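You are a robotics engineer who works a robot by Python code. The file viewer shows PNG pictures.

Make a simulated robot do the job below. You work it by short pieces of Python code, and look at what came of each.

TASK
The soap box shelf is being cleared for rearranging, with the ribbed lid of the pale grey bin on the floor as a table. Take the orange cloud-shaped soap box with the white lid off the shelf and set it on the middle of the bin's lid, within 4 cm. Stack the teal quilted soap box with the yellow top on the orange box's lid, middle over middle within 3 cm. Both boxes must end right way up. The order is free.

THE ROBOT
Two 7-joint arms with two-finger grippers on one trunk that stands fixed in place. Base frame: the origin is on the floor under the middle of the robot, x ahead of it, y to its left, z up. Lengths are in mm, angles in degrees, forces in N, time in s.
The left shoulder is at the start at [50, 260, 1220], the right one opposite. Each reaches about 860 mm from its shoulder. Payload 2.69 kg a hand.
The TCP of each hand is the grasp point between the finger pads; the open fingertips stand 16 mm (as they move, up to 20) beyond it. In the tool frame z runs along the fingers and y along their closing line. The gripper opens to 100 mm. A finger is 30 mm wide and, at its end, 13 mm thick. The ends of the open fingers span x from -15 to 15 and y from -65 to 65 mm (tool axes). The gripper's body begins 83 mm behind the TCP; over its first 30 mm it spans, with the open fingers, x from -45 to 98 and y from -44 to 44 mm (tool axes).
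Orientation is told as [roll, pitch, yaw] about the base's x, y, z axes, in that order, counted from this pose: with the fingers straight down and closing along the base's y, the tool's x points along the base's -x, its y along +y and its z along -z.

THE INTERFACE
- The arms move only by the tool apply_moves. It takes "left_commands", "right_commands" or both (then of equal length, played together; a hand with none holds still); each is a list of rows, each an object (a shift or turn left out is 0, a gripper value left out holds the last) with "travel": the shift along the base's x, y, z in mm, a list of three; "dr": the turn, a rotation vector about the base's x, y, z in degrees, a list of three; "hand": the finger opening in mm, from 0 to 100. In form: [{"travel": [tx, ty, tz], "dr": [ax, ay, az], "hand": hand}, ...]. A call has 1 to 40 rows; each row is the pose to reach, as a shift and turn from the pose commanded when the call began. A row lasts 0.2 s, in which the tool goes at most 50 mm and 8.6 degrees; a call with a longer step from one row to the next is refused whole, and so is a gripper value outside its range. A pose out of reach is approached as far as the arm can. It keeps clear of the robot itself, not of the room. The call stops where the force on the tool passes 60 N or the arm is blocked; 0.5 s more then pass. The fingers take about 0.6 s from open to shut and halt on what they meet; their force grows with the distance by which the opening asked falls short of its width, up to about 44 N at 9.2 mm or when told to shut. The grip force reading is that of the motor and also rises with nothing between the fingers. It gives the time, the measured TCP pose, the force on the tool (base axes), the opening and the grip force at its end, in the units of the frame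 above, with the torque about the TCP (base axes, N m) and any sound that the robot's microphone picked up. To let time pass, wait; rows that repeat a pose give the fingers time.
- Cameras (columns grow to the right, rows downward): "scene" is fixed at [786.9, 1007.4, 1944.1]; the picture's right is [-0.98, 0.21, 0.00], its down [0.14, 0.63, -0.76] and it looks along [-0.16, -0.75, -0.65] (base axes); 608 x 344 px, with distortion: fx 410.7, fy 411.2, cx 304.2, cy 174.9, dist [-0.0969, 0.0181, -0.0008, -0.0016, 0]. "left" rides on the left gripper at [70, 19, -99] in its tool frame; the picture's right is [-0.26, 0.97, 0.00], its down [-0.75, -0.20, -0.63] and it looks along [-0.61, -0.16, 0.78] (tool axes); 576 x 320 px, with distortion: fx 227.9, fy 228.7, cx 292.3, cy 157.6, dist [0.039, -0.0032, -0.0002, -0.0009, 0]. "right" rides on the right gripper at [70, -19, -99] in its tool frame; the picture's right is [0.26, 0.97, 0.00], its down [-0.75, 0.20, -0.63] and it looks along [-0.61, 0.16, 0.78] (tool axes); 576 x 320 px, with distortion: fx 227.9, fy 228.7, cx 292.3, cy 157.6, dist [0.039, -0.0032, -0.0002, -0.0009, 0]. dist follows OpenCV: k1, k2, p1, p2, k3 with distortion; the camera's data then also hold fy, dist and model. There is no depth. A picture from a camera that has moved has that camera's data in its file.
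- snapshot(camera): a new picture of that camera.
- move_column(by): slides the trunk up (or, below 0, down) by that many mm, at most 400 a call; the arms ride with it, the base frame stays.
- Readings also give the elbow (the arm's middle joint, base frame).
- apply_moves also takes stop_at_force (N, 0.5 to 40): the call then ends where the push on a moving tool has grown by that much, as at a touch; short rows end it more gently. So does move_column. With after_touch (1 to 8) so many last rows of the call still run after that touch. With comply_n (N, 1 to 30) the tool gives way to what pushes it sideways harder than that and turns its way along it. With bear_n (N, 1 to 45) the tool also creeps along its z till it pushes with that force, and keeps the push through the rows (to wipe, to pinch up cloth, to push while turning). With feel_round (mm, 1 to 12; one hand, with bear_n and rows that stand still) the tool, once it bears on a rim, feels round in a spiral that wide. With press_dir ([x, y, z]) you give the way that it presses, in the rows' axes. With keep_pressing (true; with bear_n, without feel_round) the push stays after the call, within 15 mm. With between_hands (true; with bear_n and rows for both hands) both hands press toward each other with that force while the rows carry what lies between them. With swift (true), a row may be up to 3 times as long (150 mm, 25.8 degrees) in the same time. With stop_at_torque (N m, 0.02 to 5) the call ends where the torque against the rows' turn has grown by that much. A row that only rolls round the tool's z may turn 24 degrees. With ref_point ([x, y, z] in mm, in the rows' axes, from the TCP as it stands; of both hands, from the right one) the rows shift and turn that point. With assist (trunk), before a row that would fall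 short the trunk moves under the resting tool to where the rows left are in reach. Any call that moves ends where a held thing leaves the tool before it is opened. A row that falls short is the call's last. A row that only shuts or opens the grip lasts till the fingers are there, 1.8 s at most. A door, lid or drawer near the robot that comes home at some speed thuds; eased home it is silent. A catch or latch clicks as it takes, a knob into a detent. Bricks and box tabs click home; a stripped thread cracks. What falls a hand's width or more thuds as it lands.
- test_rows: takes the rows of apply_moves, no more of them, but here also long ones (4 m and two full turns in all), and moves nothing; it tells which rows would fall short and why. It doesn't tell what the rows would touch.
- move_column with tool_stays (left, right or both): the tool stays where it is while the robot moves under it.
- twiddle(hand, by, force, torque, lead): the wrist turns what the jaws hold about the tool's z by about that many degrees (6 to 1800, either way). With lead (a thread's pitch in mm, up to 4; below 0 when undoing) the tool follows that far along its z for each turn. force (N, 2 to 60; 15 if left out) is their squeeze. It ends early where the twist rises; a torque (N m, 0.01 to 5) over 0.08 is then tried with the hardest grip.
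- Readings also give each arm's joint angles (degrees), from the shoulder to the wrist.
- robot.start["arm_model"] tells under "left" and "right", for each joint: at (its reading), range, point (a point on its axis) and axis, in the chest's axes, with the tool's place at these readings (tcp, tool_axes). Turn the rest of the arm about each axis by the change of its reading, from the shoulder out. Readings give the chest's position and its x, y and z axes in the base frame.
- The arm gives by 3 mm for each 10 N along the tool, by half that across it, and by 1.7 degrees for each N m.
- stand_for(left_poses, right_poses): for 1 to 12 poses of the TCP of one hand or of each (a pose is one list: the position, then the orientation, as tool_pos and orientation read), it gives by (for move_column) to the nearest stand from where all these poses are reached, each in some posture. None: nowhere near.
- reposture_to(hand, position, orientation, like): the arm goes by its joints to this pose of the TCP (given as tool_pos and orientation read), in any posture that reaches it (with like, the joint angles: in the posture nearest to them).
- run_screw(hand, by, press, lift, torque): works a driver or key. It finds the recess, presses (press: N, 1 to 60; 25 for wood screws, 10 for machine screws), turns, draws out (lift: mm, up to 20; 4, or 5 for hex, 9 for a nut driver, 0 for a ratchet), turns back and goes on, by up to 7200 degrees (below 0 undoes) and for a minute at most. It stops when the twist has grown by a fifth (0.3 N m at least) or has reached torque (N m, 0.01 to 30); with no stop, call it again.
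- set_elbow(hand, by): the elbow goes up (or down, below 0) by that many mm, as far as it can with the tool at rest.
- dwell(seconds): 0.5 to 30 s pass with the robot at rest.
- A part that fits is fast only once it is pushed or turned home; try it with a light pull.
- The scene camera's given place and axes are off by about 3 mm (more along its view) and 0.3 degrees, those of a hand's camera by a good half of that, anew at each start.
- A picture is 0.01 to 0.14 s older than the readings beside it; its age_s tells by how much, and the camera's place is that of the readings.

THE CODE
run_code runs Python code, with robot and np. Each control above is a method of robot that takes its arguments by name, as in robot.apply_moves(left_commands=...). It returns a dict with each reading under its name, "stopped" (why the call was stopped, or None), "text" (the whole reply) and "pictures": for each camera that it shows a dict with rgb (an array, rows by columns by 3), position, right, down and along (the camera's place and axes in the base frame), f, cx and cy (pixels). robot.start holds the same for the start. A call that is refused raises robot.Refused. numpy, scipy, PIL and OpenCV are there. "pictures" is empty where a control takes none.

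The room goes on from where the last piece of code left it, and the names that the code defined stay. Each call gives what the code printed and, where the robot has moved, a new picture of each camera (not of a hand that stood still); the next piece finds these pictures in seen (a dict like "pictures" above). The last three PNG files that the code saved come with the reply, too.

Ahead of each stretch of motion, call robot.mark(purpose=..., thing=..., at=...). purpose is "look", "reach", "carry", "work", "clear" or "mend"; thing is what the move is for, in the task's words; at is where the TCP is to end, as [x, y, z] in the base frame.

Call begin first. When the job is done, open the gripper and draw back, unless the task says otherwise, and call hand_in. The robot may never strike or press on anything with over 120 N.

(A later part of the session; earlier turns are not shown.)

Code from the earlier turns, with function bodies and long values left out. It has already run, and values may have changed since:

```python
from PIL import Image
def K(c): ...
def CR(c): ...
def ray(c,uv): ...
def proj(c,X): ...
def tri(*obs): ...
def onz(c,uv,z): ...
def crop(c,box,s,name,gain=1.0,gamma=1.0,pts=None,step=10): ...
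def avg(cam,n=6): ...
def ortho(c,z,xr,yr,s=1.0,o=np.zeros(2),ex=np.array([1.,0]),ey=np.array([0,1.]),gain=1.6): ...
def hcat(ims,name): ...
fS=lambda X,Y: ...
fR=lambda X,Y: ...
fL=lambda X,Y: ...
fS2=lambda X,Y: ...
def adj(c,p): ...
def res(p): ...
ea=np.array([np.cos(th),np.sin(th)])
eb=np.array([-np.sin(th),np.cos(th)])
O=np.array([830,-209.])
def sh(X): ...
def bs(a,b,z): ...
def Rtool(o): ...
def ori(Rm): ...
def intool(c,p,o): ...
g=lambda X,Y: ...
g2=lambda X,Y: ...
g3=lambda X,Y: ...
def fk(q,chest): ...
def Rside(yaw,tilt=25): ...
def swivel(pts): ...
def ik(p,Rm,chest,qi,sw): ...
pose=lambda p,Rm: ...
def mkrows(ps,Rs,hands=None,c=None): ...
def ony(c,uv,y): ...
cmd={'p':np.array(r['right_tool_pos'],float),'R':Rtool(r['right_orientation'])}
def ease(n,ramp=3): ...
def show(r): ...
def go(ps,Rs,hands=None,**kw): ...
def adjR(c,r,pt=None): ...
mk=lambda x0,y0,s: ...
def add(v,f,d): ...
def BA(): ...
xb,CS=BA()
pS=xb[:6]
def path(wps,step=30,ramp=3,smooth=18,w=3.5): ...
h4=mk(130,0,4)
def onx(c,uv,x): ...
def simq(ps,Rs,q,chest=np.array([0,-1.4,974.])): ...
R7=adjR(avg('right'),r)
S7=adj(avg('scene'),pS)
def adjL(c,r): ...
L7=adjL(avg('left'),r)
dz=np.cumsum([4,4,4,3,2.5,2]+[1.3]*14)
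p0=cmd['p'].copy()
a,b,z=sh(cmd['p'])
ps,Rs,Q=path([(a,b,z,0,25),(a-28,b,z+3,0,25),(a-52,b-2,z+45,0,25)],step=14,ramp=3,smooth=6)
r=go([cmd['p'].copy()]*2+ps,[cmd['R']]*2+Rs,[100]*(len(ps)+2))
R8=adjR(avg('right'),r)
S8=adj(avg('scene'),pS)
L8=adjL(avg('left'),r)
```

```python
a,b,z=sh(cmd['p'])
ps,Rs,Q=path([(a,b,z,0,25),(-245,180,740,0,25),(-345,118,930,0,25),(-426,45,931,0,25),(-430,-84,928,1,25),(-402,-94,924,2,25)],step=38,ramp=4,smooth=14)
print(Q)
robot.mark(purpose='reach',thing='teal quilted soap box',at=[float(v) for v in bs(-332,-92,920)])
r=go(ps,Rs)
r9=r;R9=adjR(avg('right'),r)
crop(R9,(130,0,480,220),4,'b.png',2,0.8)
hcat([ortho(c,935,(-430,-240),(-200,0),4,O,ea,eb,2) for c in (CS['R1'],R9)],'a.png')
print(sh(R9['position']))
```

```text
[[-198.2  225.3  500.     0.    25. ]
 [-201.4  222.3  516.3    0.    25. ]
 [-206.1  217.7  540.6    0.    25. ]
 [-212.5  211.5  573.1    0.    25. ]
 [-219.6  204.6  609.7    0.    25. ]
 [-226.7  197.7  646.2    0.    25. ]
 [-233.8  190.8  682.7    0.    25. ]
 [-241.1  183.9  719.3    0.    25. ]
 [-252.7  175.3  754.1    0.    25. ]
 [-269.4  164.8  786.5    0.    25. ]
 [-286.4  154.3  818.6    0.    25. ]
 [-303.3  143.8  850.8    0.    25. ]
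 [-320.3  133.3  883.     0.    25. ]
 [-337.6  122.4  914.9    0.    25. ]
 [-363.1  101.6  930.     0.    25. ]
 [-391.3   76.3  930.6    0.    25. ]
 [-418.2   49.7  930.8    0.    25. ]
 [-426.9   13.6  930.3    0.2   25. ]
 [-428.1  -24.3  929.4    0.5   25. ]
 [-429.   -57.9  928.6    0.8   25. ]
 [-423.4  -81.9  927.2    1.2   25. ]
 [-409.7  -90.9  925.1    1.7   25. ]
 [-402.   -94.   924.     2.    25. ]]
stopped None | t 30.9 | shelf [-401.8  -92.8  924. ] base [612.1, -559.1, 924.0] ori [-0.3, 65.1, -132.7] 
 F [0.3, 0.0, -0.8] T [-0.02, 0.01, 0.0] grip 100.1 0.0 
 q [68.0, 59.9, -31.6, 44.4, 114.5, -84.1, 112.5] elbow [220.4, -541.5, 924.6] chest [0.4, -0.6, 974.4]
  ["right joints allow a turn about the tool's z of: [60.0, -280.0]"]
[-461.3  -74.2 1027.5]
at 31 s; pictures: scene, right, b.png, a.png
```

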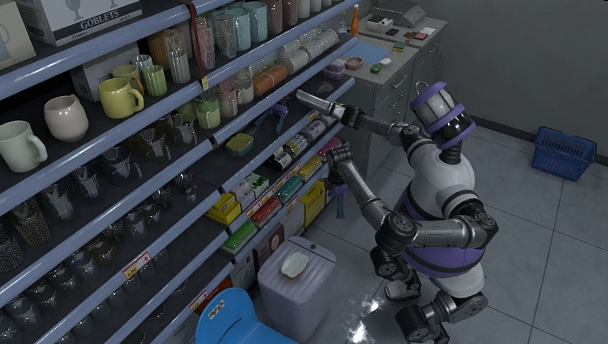

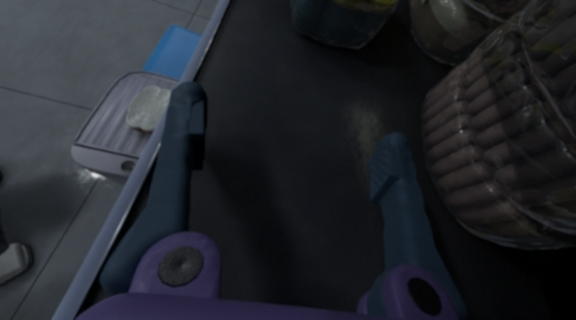

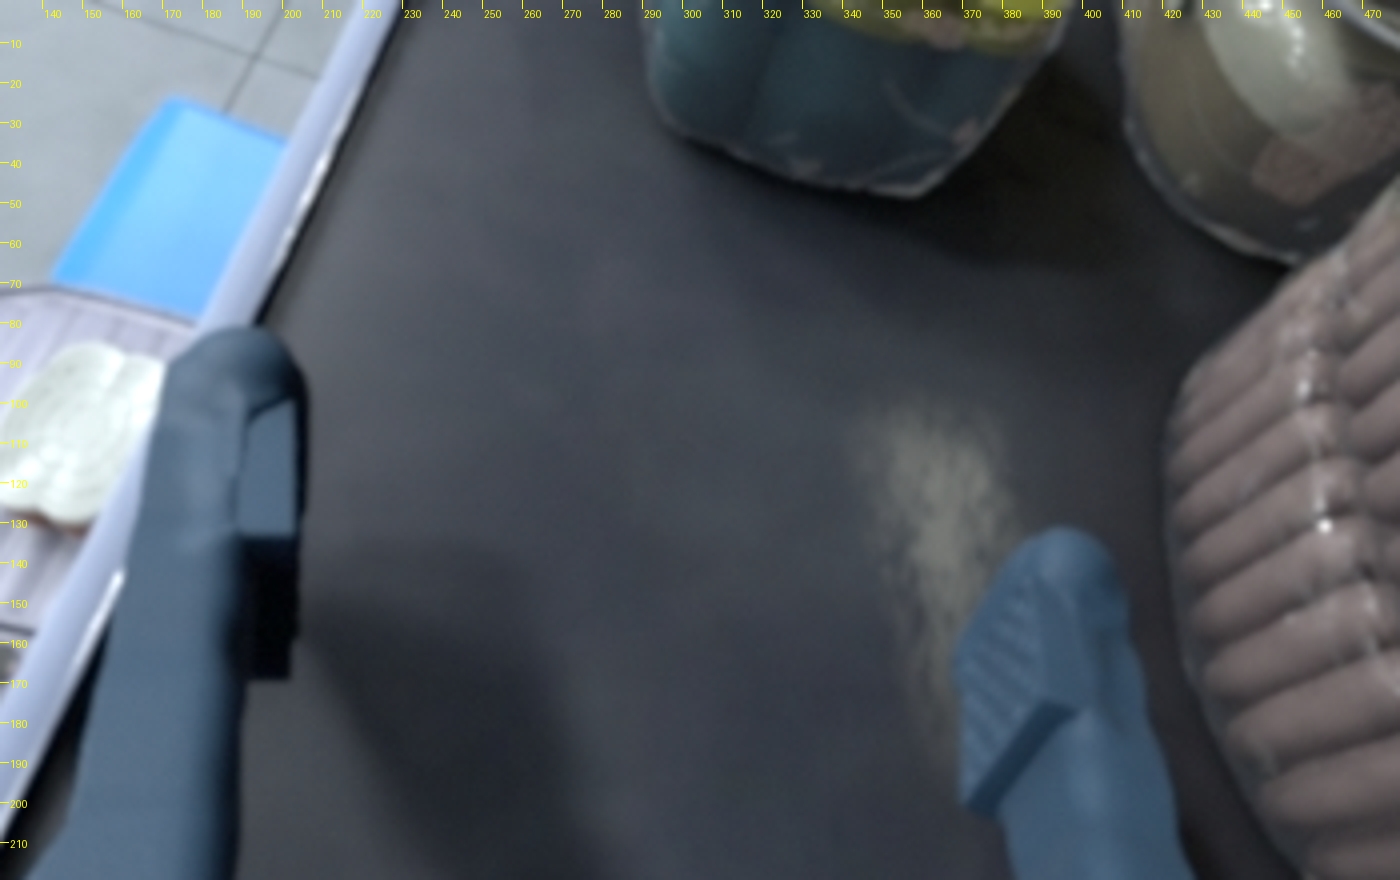

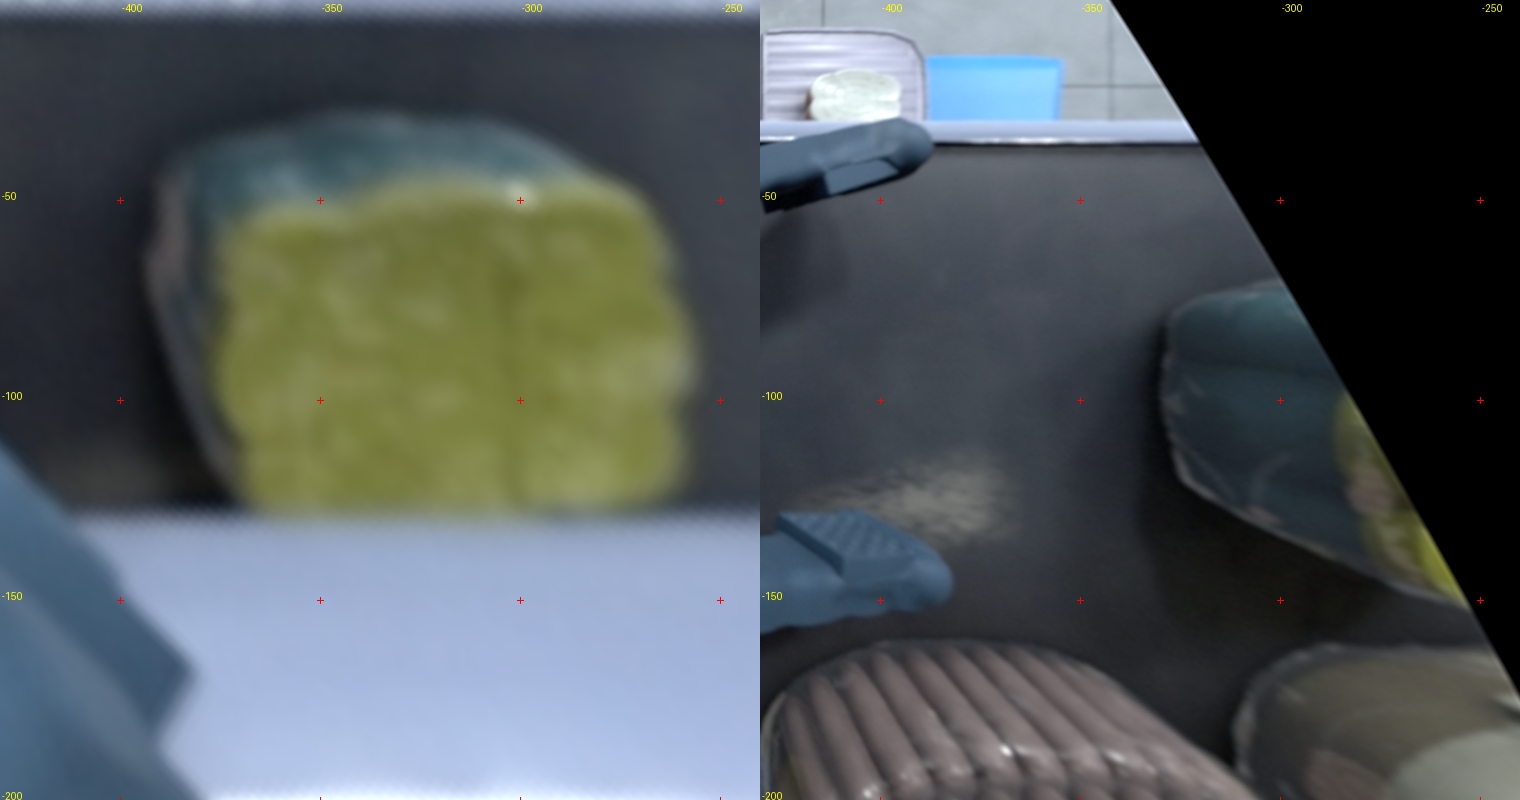

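```python
print(r9['text'])
S9=adj(avg('scene'),pS)
hcat([crop(c,(180,70,340,190),6,'c.png',1.6,0.8) for c in(S8,S9)],'a.png')
hcat([ortho(c,935,(-410,-110),(-200,0),3,O,ea,eb,1.8) for c in (S8,S9)],'b.png')
d=np.abs(S9['rgb']*S8['rgb'].mean()/S9['rgb'].mean()-S8['rgb']).max(2)
Image.fromarray(np.clip(d*4,0,255).astype(np.uint8)).resize((1216,688)).save('c.png')
for xy in[(647,40),(665,125),(800,183),(918,197),(1062,40),(1000,55),(870,42)]: print(xy,sh(onz(R9,h4(*xy),897)),sh(onz(R9,h4(*xy),928)))
```

```text
clock: 30.9
left_tool_pos: [444.3, -15.2, 920.0]
left_orientation: [0.0, 0.0, 0.0]
left_ft_force: [0.1, -0.4, -0.2]
left_ft_torque: [-0.03, -0.01, 0.05]
left_grip_width: 99.8
left_grip_force: 0.1
left_joint angles: [107.1, 8.9, -85.3, 85.7, -73.6, 98.3, -101.3]
left_elbow: [362.0, 293.3, 1073.4]
right_tool_pos: [612.1, -559.1, 924.0]
right_orientation: [-0.3, 65.1, -132.7]
right_ft_force: [0.3, 0.0, -0.8]
right_ft_torque: [-0.02, 0.01, 0.0]
right_grip_width: 100.1
right_grip_force: 0.0
right_joint angles: [68.0, 59.9, -31.6, 44.4, 114.5, -84.1, 112.5]
right_elbow: [220.4, -541.5, 924.6]
right joints allow a turn about the tool's z of: [60.0, -280.0]
trunk travel left (down, up): [-33.0, 290.0]
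chest position: [0.4, -0.6, 974.4]
chest axes: [[1.0, 0.0, -0.0001], [0.0, 1.0, 0.0], [0.0001, 0.0, 1.0]]
(647, 40) [-246.7  -71.1  897. ] [-297.7  -71.9  928. ]
(665, 125) [-272.6  -79.3  897. ] [-317.4  -78.1  928. ]
(800, 183) [-276.7 -111.1  897. ] [-320.5 -102.4  928. ]
(918, 197) [-268.5 -139.3  897. ] [-314.3 -123.9  928. ]
(1062, 40) [-187.6 -179.6  897. ] [-252.6 -154.5  928. ]
(1000, 55) [-204.1 -160.8  897. ] [-265.1 -140.2  928. ]
(870, 42) [-217.9 -124.7  897. ] [-275.7 -112.7  928. ]
at 31 s; pictures: a.png, b.png, c.png
```

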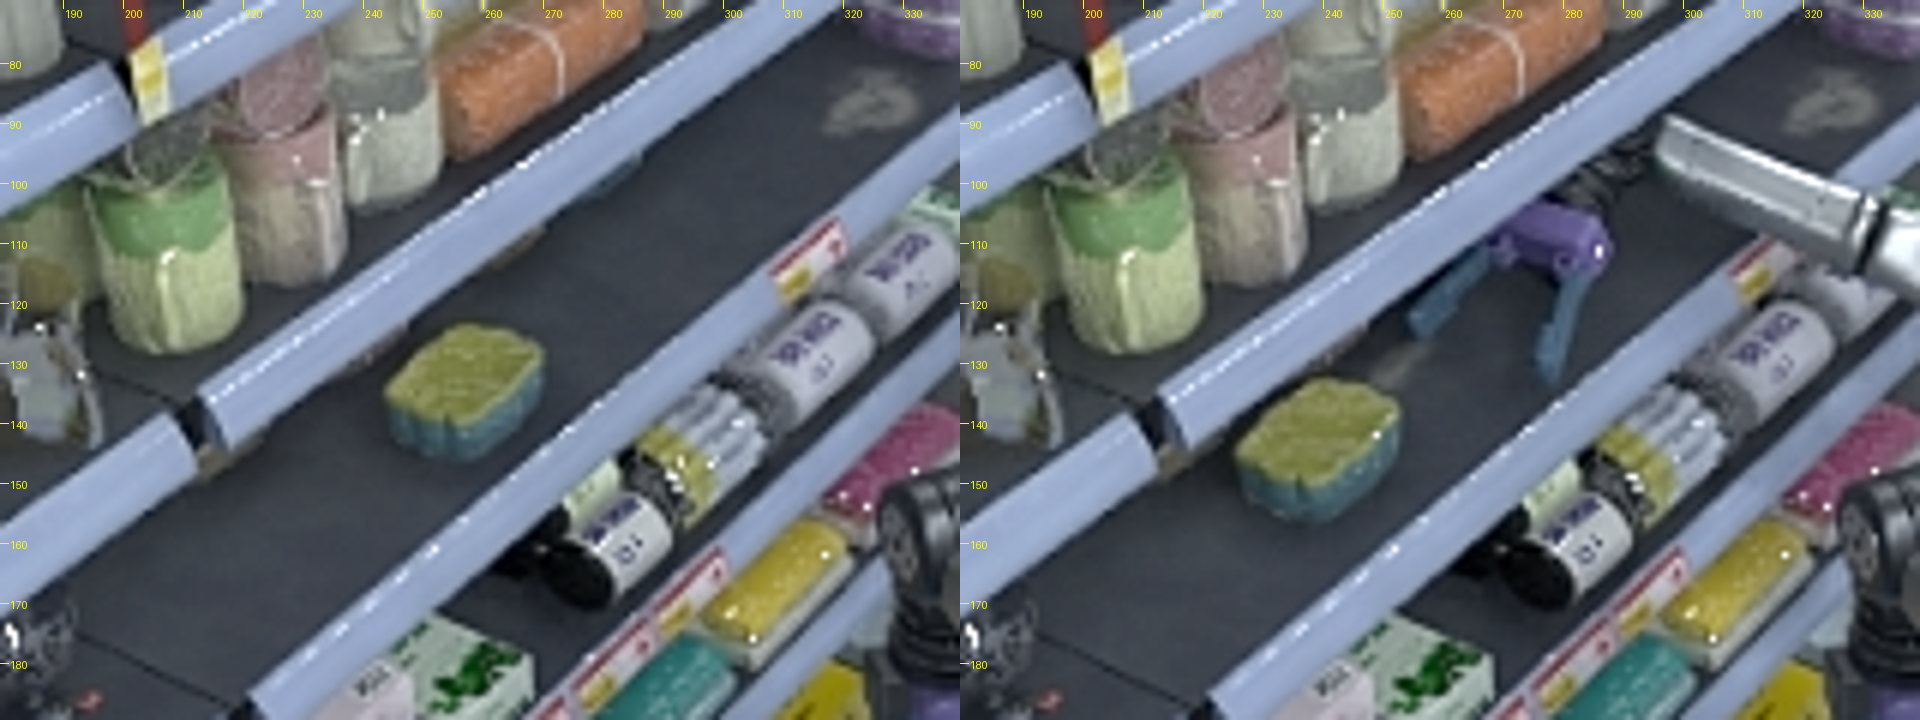

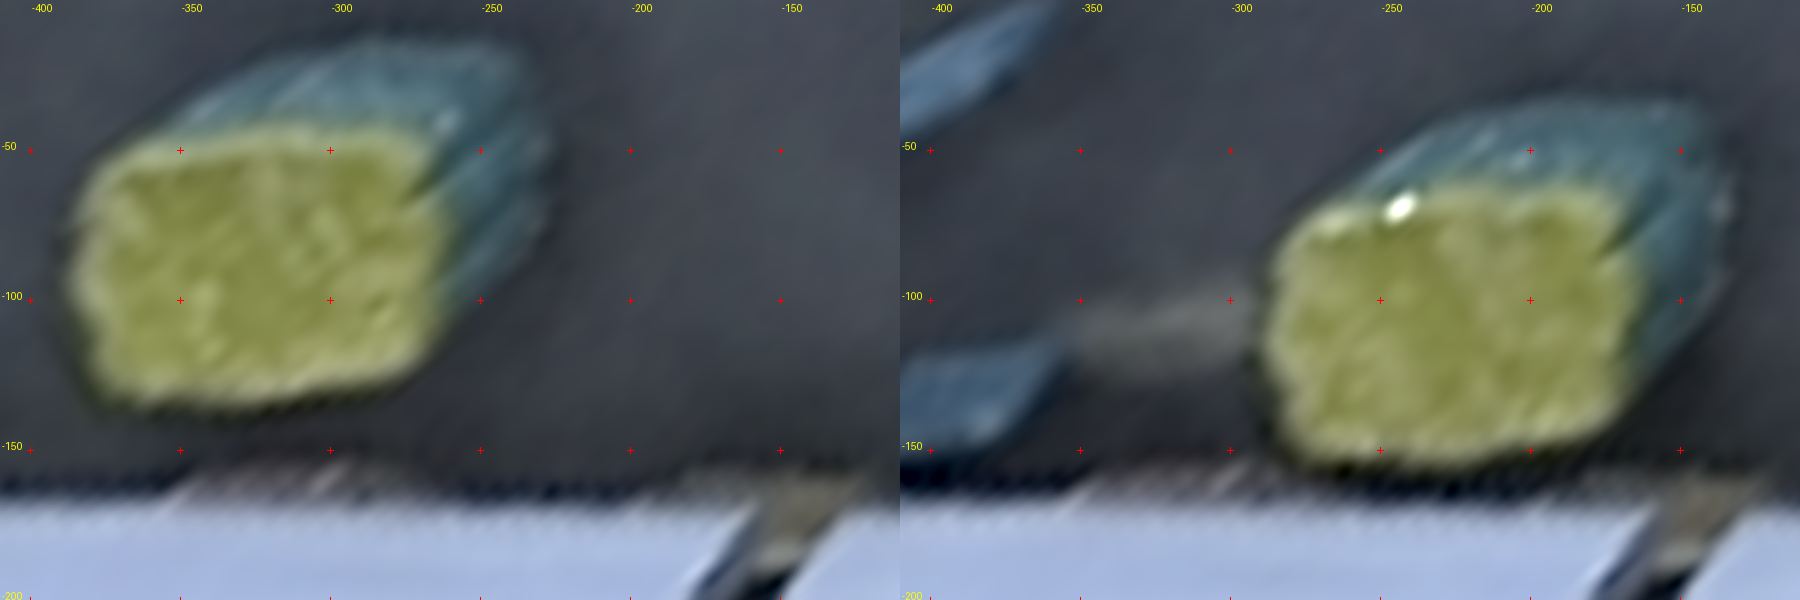

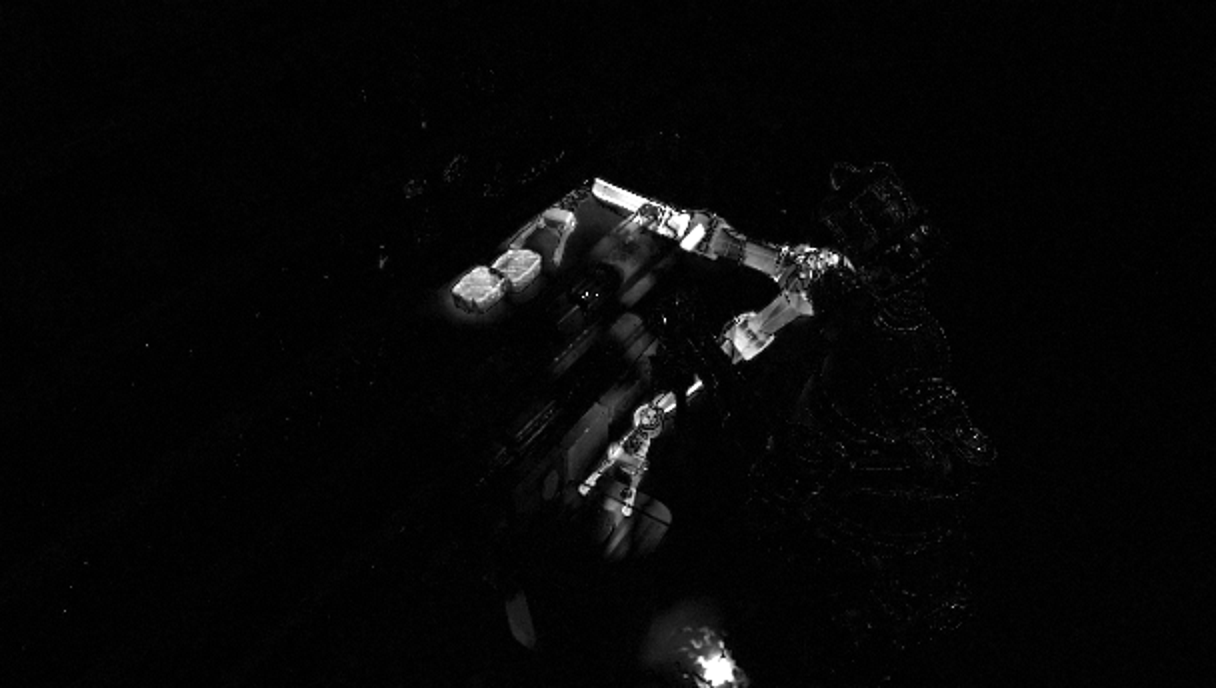

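```python
for yaw in(2,0,-2,-4,-6,-8):
    ps,Rs,Q=path([(-402,-94,924,2,25),(-300,-110,923,yaw,25),(-232,-113,920,yaw,25),(-232,-113,938,yaw,25)],step=20,smooth=0)
    w=bs(-232,-113,938)-205*Rside(yaw)[:,2]
    print(yaw,round(np.linalg.norm(w-[50.4,-260.6,974.4])),robot.test_rows(right_commands=mkrows(ps,Rs))['text'][:300])
```

```text
2 659 right hand would fall short: row 10, 11, 12, 13 (row 10: joint 4 at its end (1 is at the shoulder); short by 10.0 mm and 0.0 degrees; no clear posture reaches the last pose from here; it does with the tool turned by [10.0, -21.0, -19.0] degrees about the base axes; with assist the robot looks for a 
0 653 every row is in reach
-2 647 every row is in reach
-4 641 every row is in reach
-6 635 every row is in reach
-8 629 every row is in reach
at 31 s; pictures: scene
```

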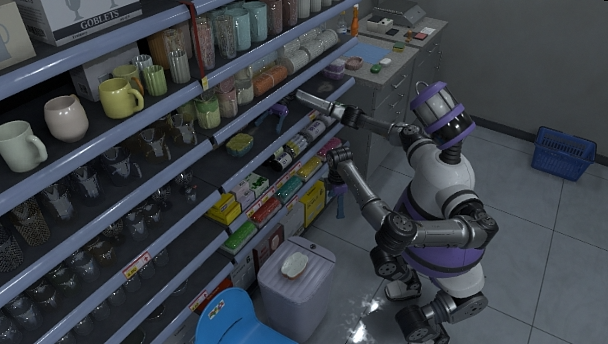

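```python
robot.mark(purpose='reach',thing='teal quilted soap box',at=[float(v) for v in bs(-232,-113,920)])
ps,Rs,Q=path([(-402,-94,924,2,25),(-335,-108,923,-3,25),(-298,-112,922,-4,25)],step=18,ramp=2,smooth=8)
r=go(ps,Rs)
r10=r;R10=adjR(avg('right'),r)
crop(R10,(130,0,530,240),4,'b.png',2,0.8)
hcat([ortho(c,935,(-340,-150),(-220,-20),4,O,ea,eb,2) for c in (R9,R10)],'a.png')
print(sh(R10['position']))
```

```text
stopped None | t 32.9 | shelf [-298.2 -111.6  921.5] base [698.5, -499.0, 921.5] ori [0.3, 65.4, -138.2] 
 F [0.2, 0.8, -0.9] T [0.03, -0.01, 0.0] grip 100.1 0.1 
 q [74.0, 48.5, -34.9, 39.8, 105.5, -73.2, 117.9] elbow [272.4, -499.1, 926.4] chest [0.3, -0.6, 974.4]
  ["right joints allow a turn about the tool's z of: [50.0, -290.0]"]
[-356.3  -86.9 1024.9]
at 33 s; pictures: scene, right, b.png, a.png
```

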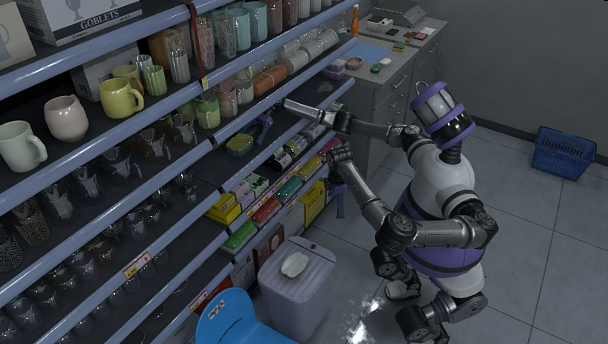

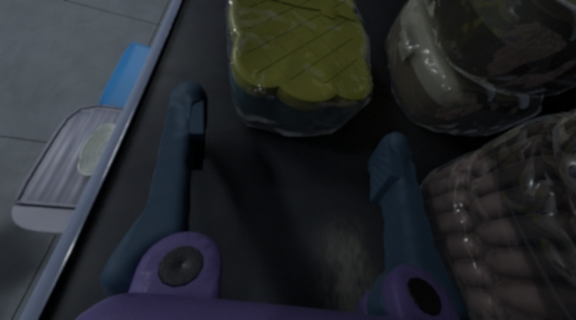

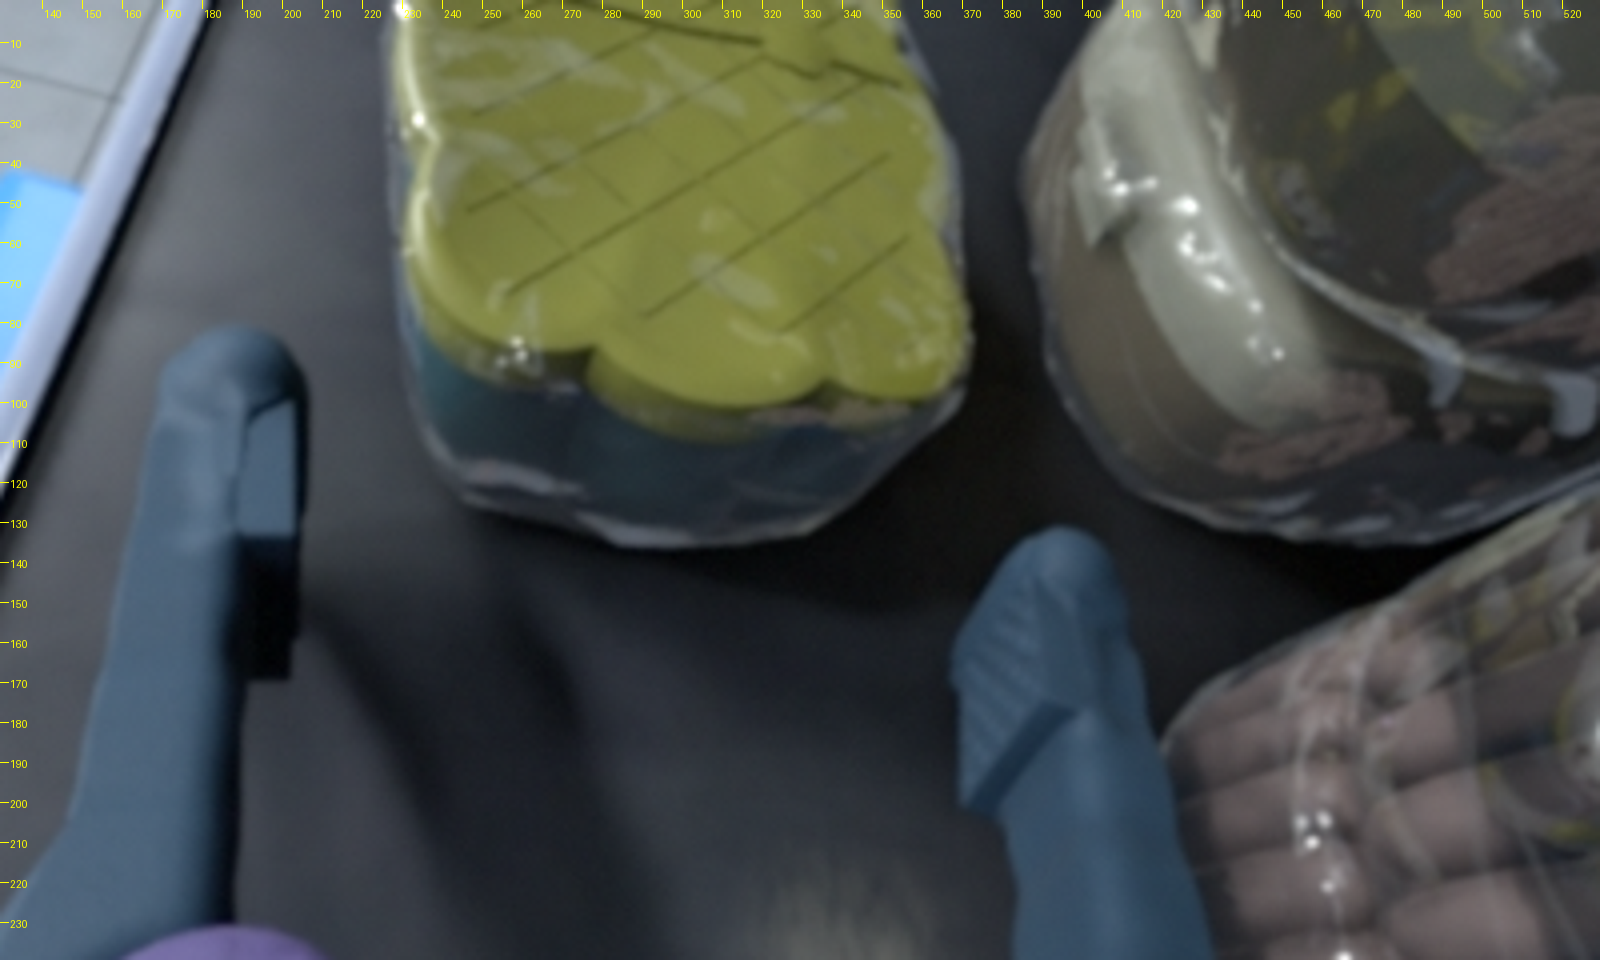

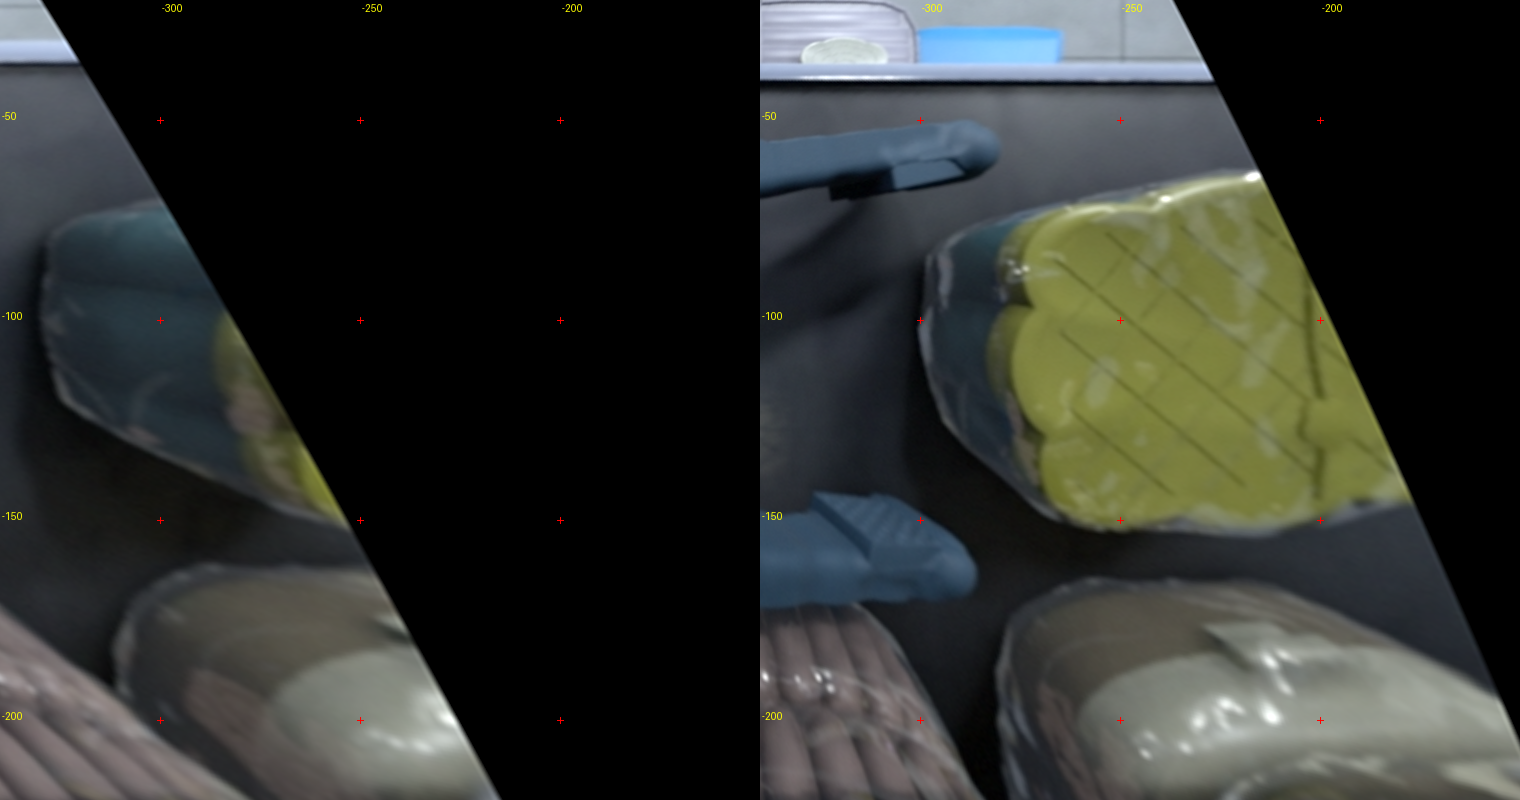

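```python
ps,Rs,Q=path([(-298,-112,922,-4,25),(-260,-113,921,-4.5,25),(-229,-110.8,920.5,-4.5,25)],step=14,ramp=2,smooth=5)
robot.mark(purpose='reach',thing='teal quilted soap box',at=[float(v) for v in ps[-1]])
n=len(ps)
r=go(ps+[ps[-1]],Rs+[Rs[-1]],[None]*n+[78])
r11=r;R11=adjR(avg('right'),r)
crop(R11,(100,0,500,320),3,'b.png',2,0.8)
ortho(R11,938,(-330,-110),(-220,0),4,O,ea,eb,2).save('a.png')
```

```text
stopped None | t 35.5 | shelf [-229.6 -110.7  919.7] base [746.3, -449.8, 919.7] ori [0.3, 65.4, -138.7] 
 F [0.5, -0.5, 0.2] T [0.01, -0.01, 0.0] grip 98.1 44.4 
 q [79.2, 39.1, -36.7, 30.8, 101.2, -69.6, 116.9] elbow [312.4, -459.5, 942.9] chest [0.3, -0.6, 974.4]
  ["right joints allow a turn about the tool's z of: [50.0, -290.0]"]
at 36 s; pictures: scene, right, b.png, a.png
```

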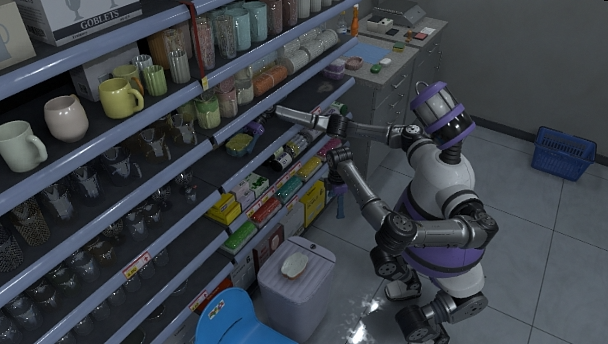

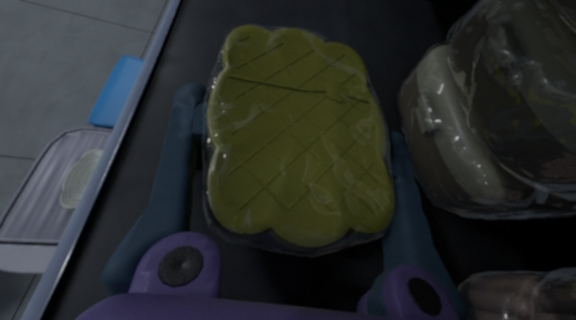

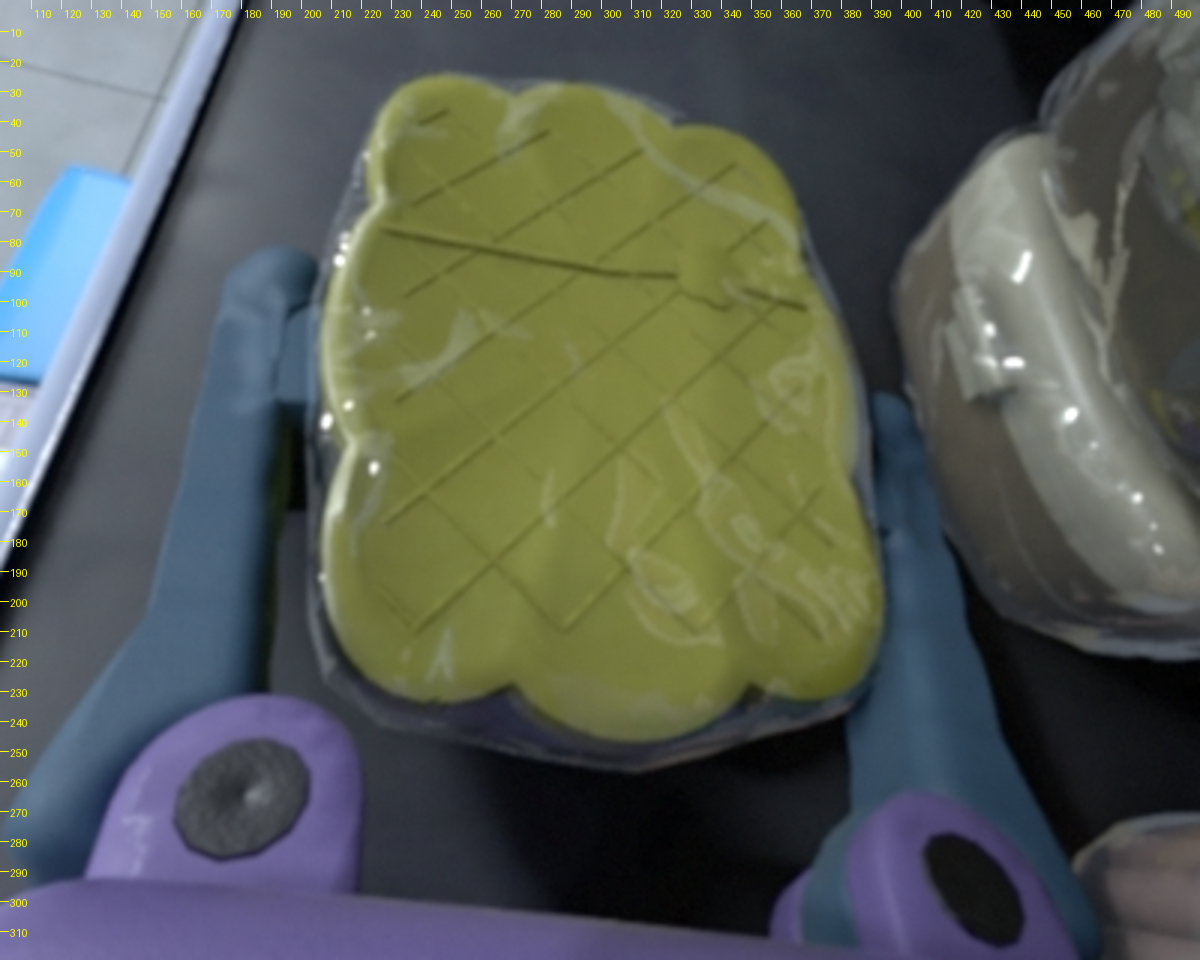

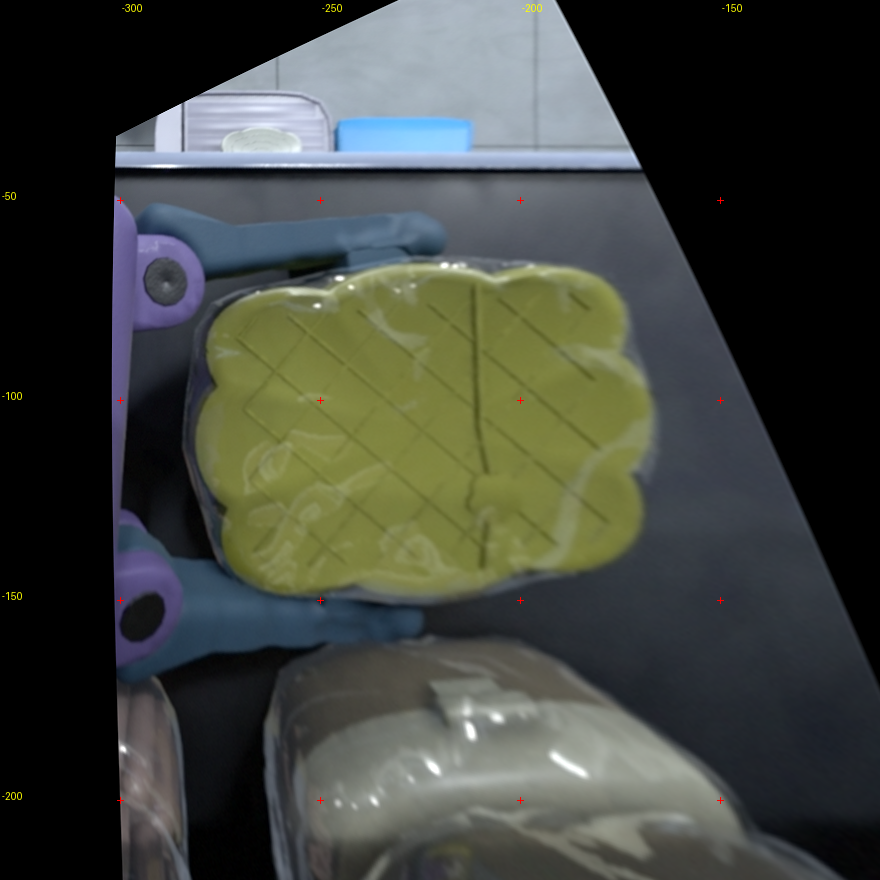

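```python
robot.mark(purpose='carry',thing='teal quilted soap box',at=[float(v) for v in bs(-128,227,484)])
ps,Rs,Q=path([(-229,-110.8,920.5,-4.5,25),(-229,-109,931,-4.5,25),(-229,-96,938,-4.5,25)],step=9,ramp=2,smooth=3)
r=go(ps,Rs)
r12=r;R12=adjR(avg('right'),r)
hcat([crop(c,(150,0,450,280),3,'b.png',2,0.8) for c in(R11,R12)],'a.png')
S12=adj(avg('scene'),pS);L12=adjL(avg('left'),r)
crop(S12,(190,80,340,180),8,'b.png',1.6,0.8)
hcat([ortho(c,459,(-230,-20),(130,330),2.8,O,ea,eb,1.2) for c in (L12,S12)],'c.png')
```

```text
stopped None | t 36.6 | shelf [-228.5  -94.4  938. ] base [735.6, -437.5, 938.0] ori [0.4, 65.3, -138.7] 
 F [-0.3, 0.0, -0.2] T [-0.01, 0.01, 0.01] grip 98.1 43.3 
 q [76.9, 42.1, -36.6, 40.4, 100.6, -68.7, 123.7] elbow [298.2, -474.5, 935.0] chest [0.3, -0.6, 974.4]
  ["right joints allow a turn about the tool's z of: [50.0, -290.0]"]
at 37 s; pictures: scene, right, a.png, b.png, c.png
```

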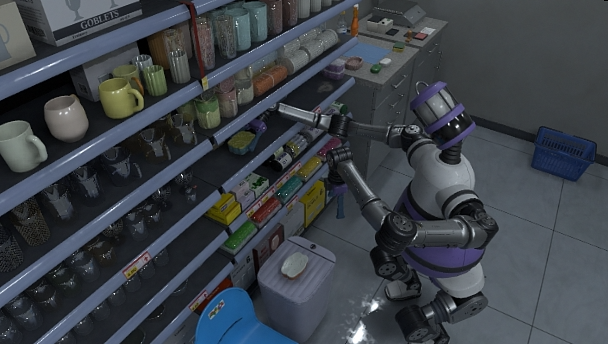

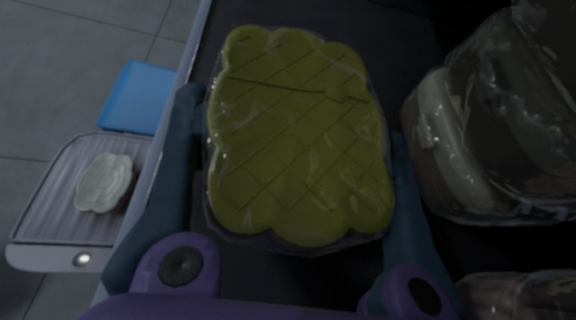

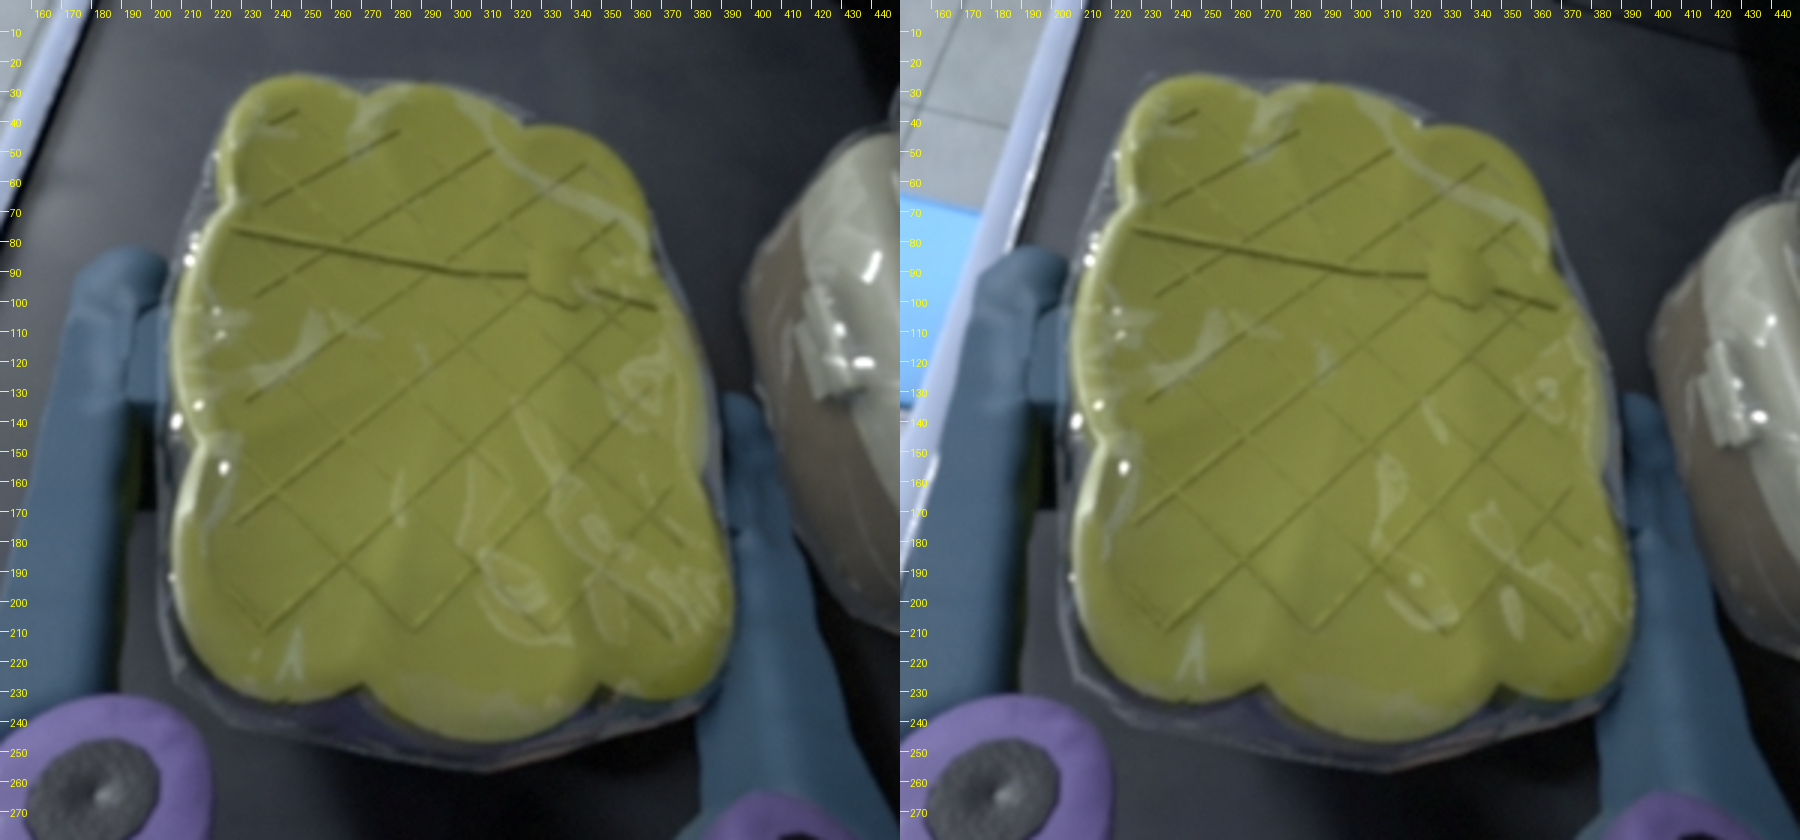

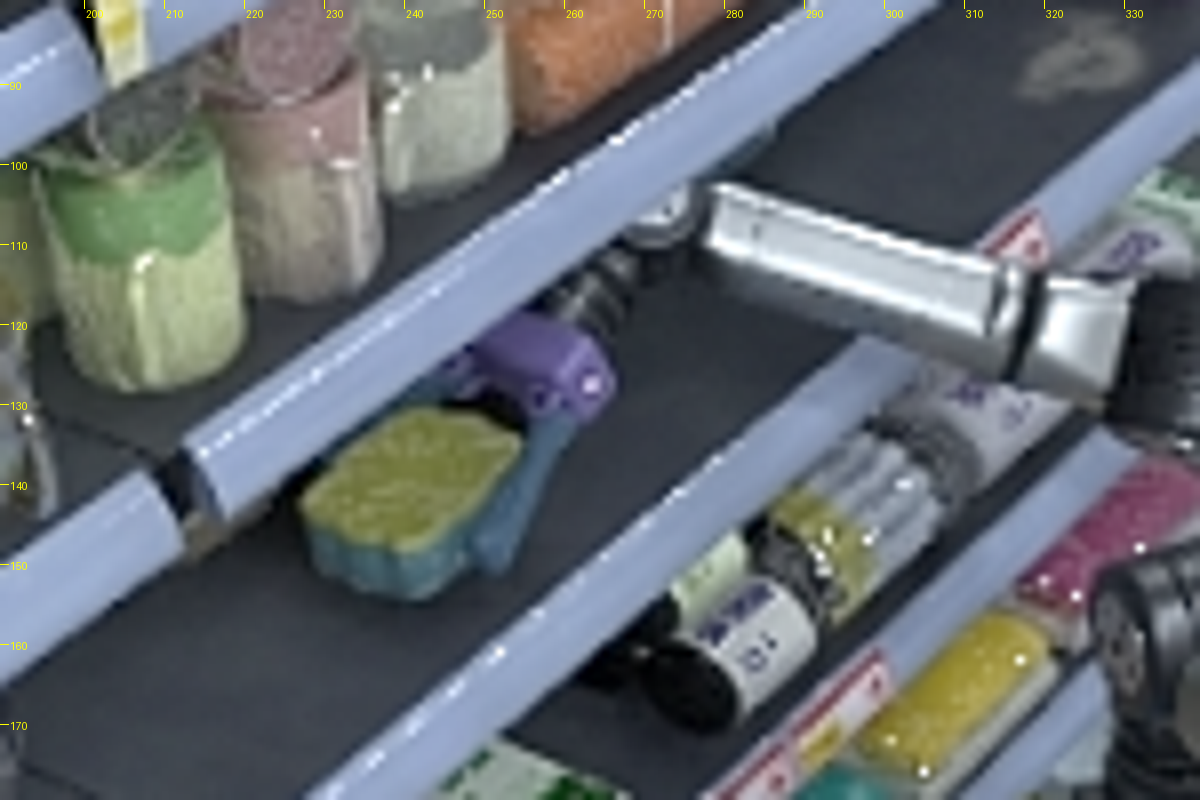

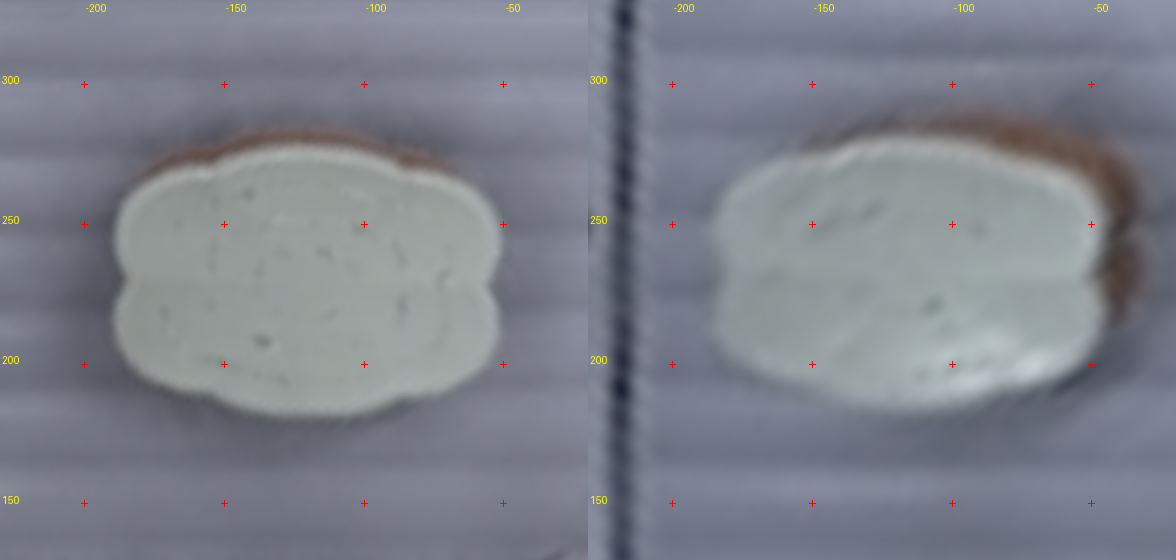

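```python
ps,Rs,Q=path([(-229,-96,938,-4.5,25),(-212,75,938,-5,25),(-195,135,895,-5.5,25),(-128,227,590,-8.5,25),(-128,227,507,-8.5,25)],step=34,ramp=4,smooth=20)
r=go(ps,Rs)
r13=r;R13=adjR(avg('right'),r);S13=adj(avg('scene'),pS);L13=adjL(avg('left'),r)
crop(R13,(100,0,500,320),3,'a.png',1.5,0.9)
zt=r['right_tool_pos'][2]+18.5
hcat([ortho(c,zt,(-230,-20),(130,330),2.8,O,ea,eb,1.2) for c in (R13,L13,S13)],'b.png')
hcat([ortho(c,459,(-230,-20),(130,330),2.8,O,ea,eb,1.2) for c in (R13,L13,S13)],'c.png')
```

```text
stopped None | t 41.7 | shelf [-128.6  228.7  507.3] base [577.2, -138.7, 507.3] ori [0.3, 65.2, -143.0] 
 F [0.5, 0.3, -0.6] T [-0.01, 0.0, 0.0] grip 97.4 43.6 
 q [11.5, 16.5, -25.0, 75.5, 66.1, -22.4, 128.4] elbow [129.6, -342.2, 667.2] chest [0.4, -0.6, 975.1]
  ["right joints allow a turn about the tool's z of: [60.0, -360.0]"]
at 42 s; pictures: scene, right, a.png, b.png, c.png
```

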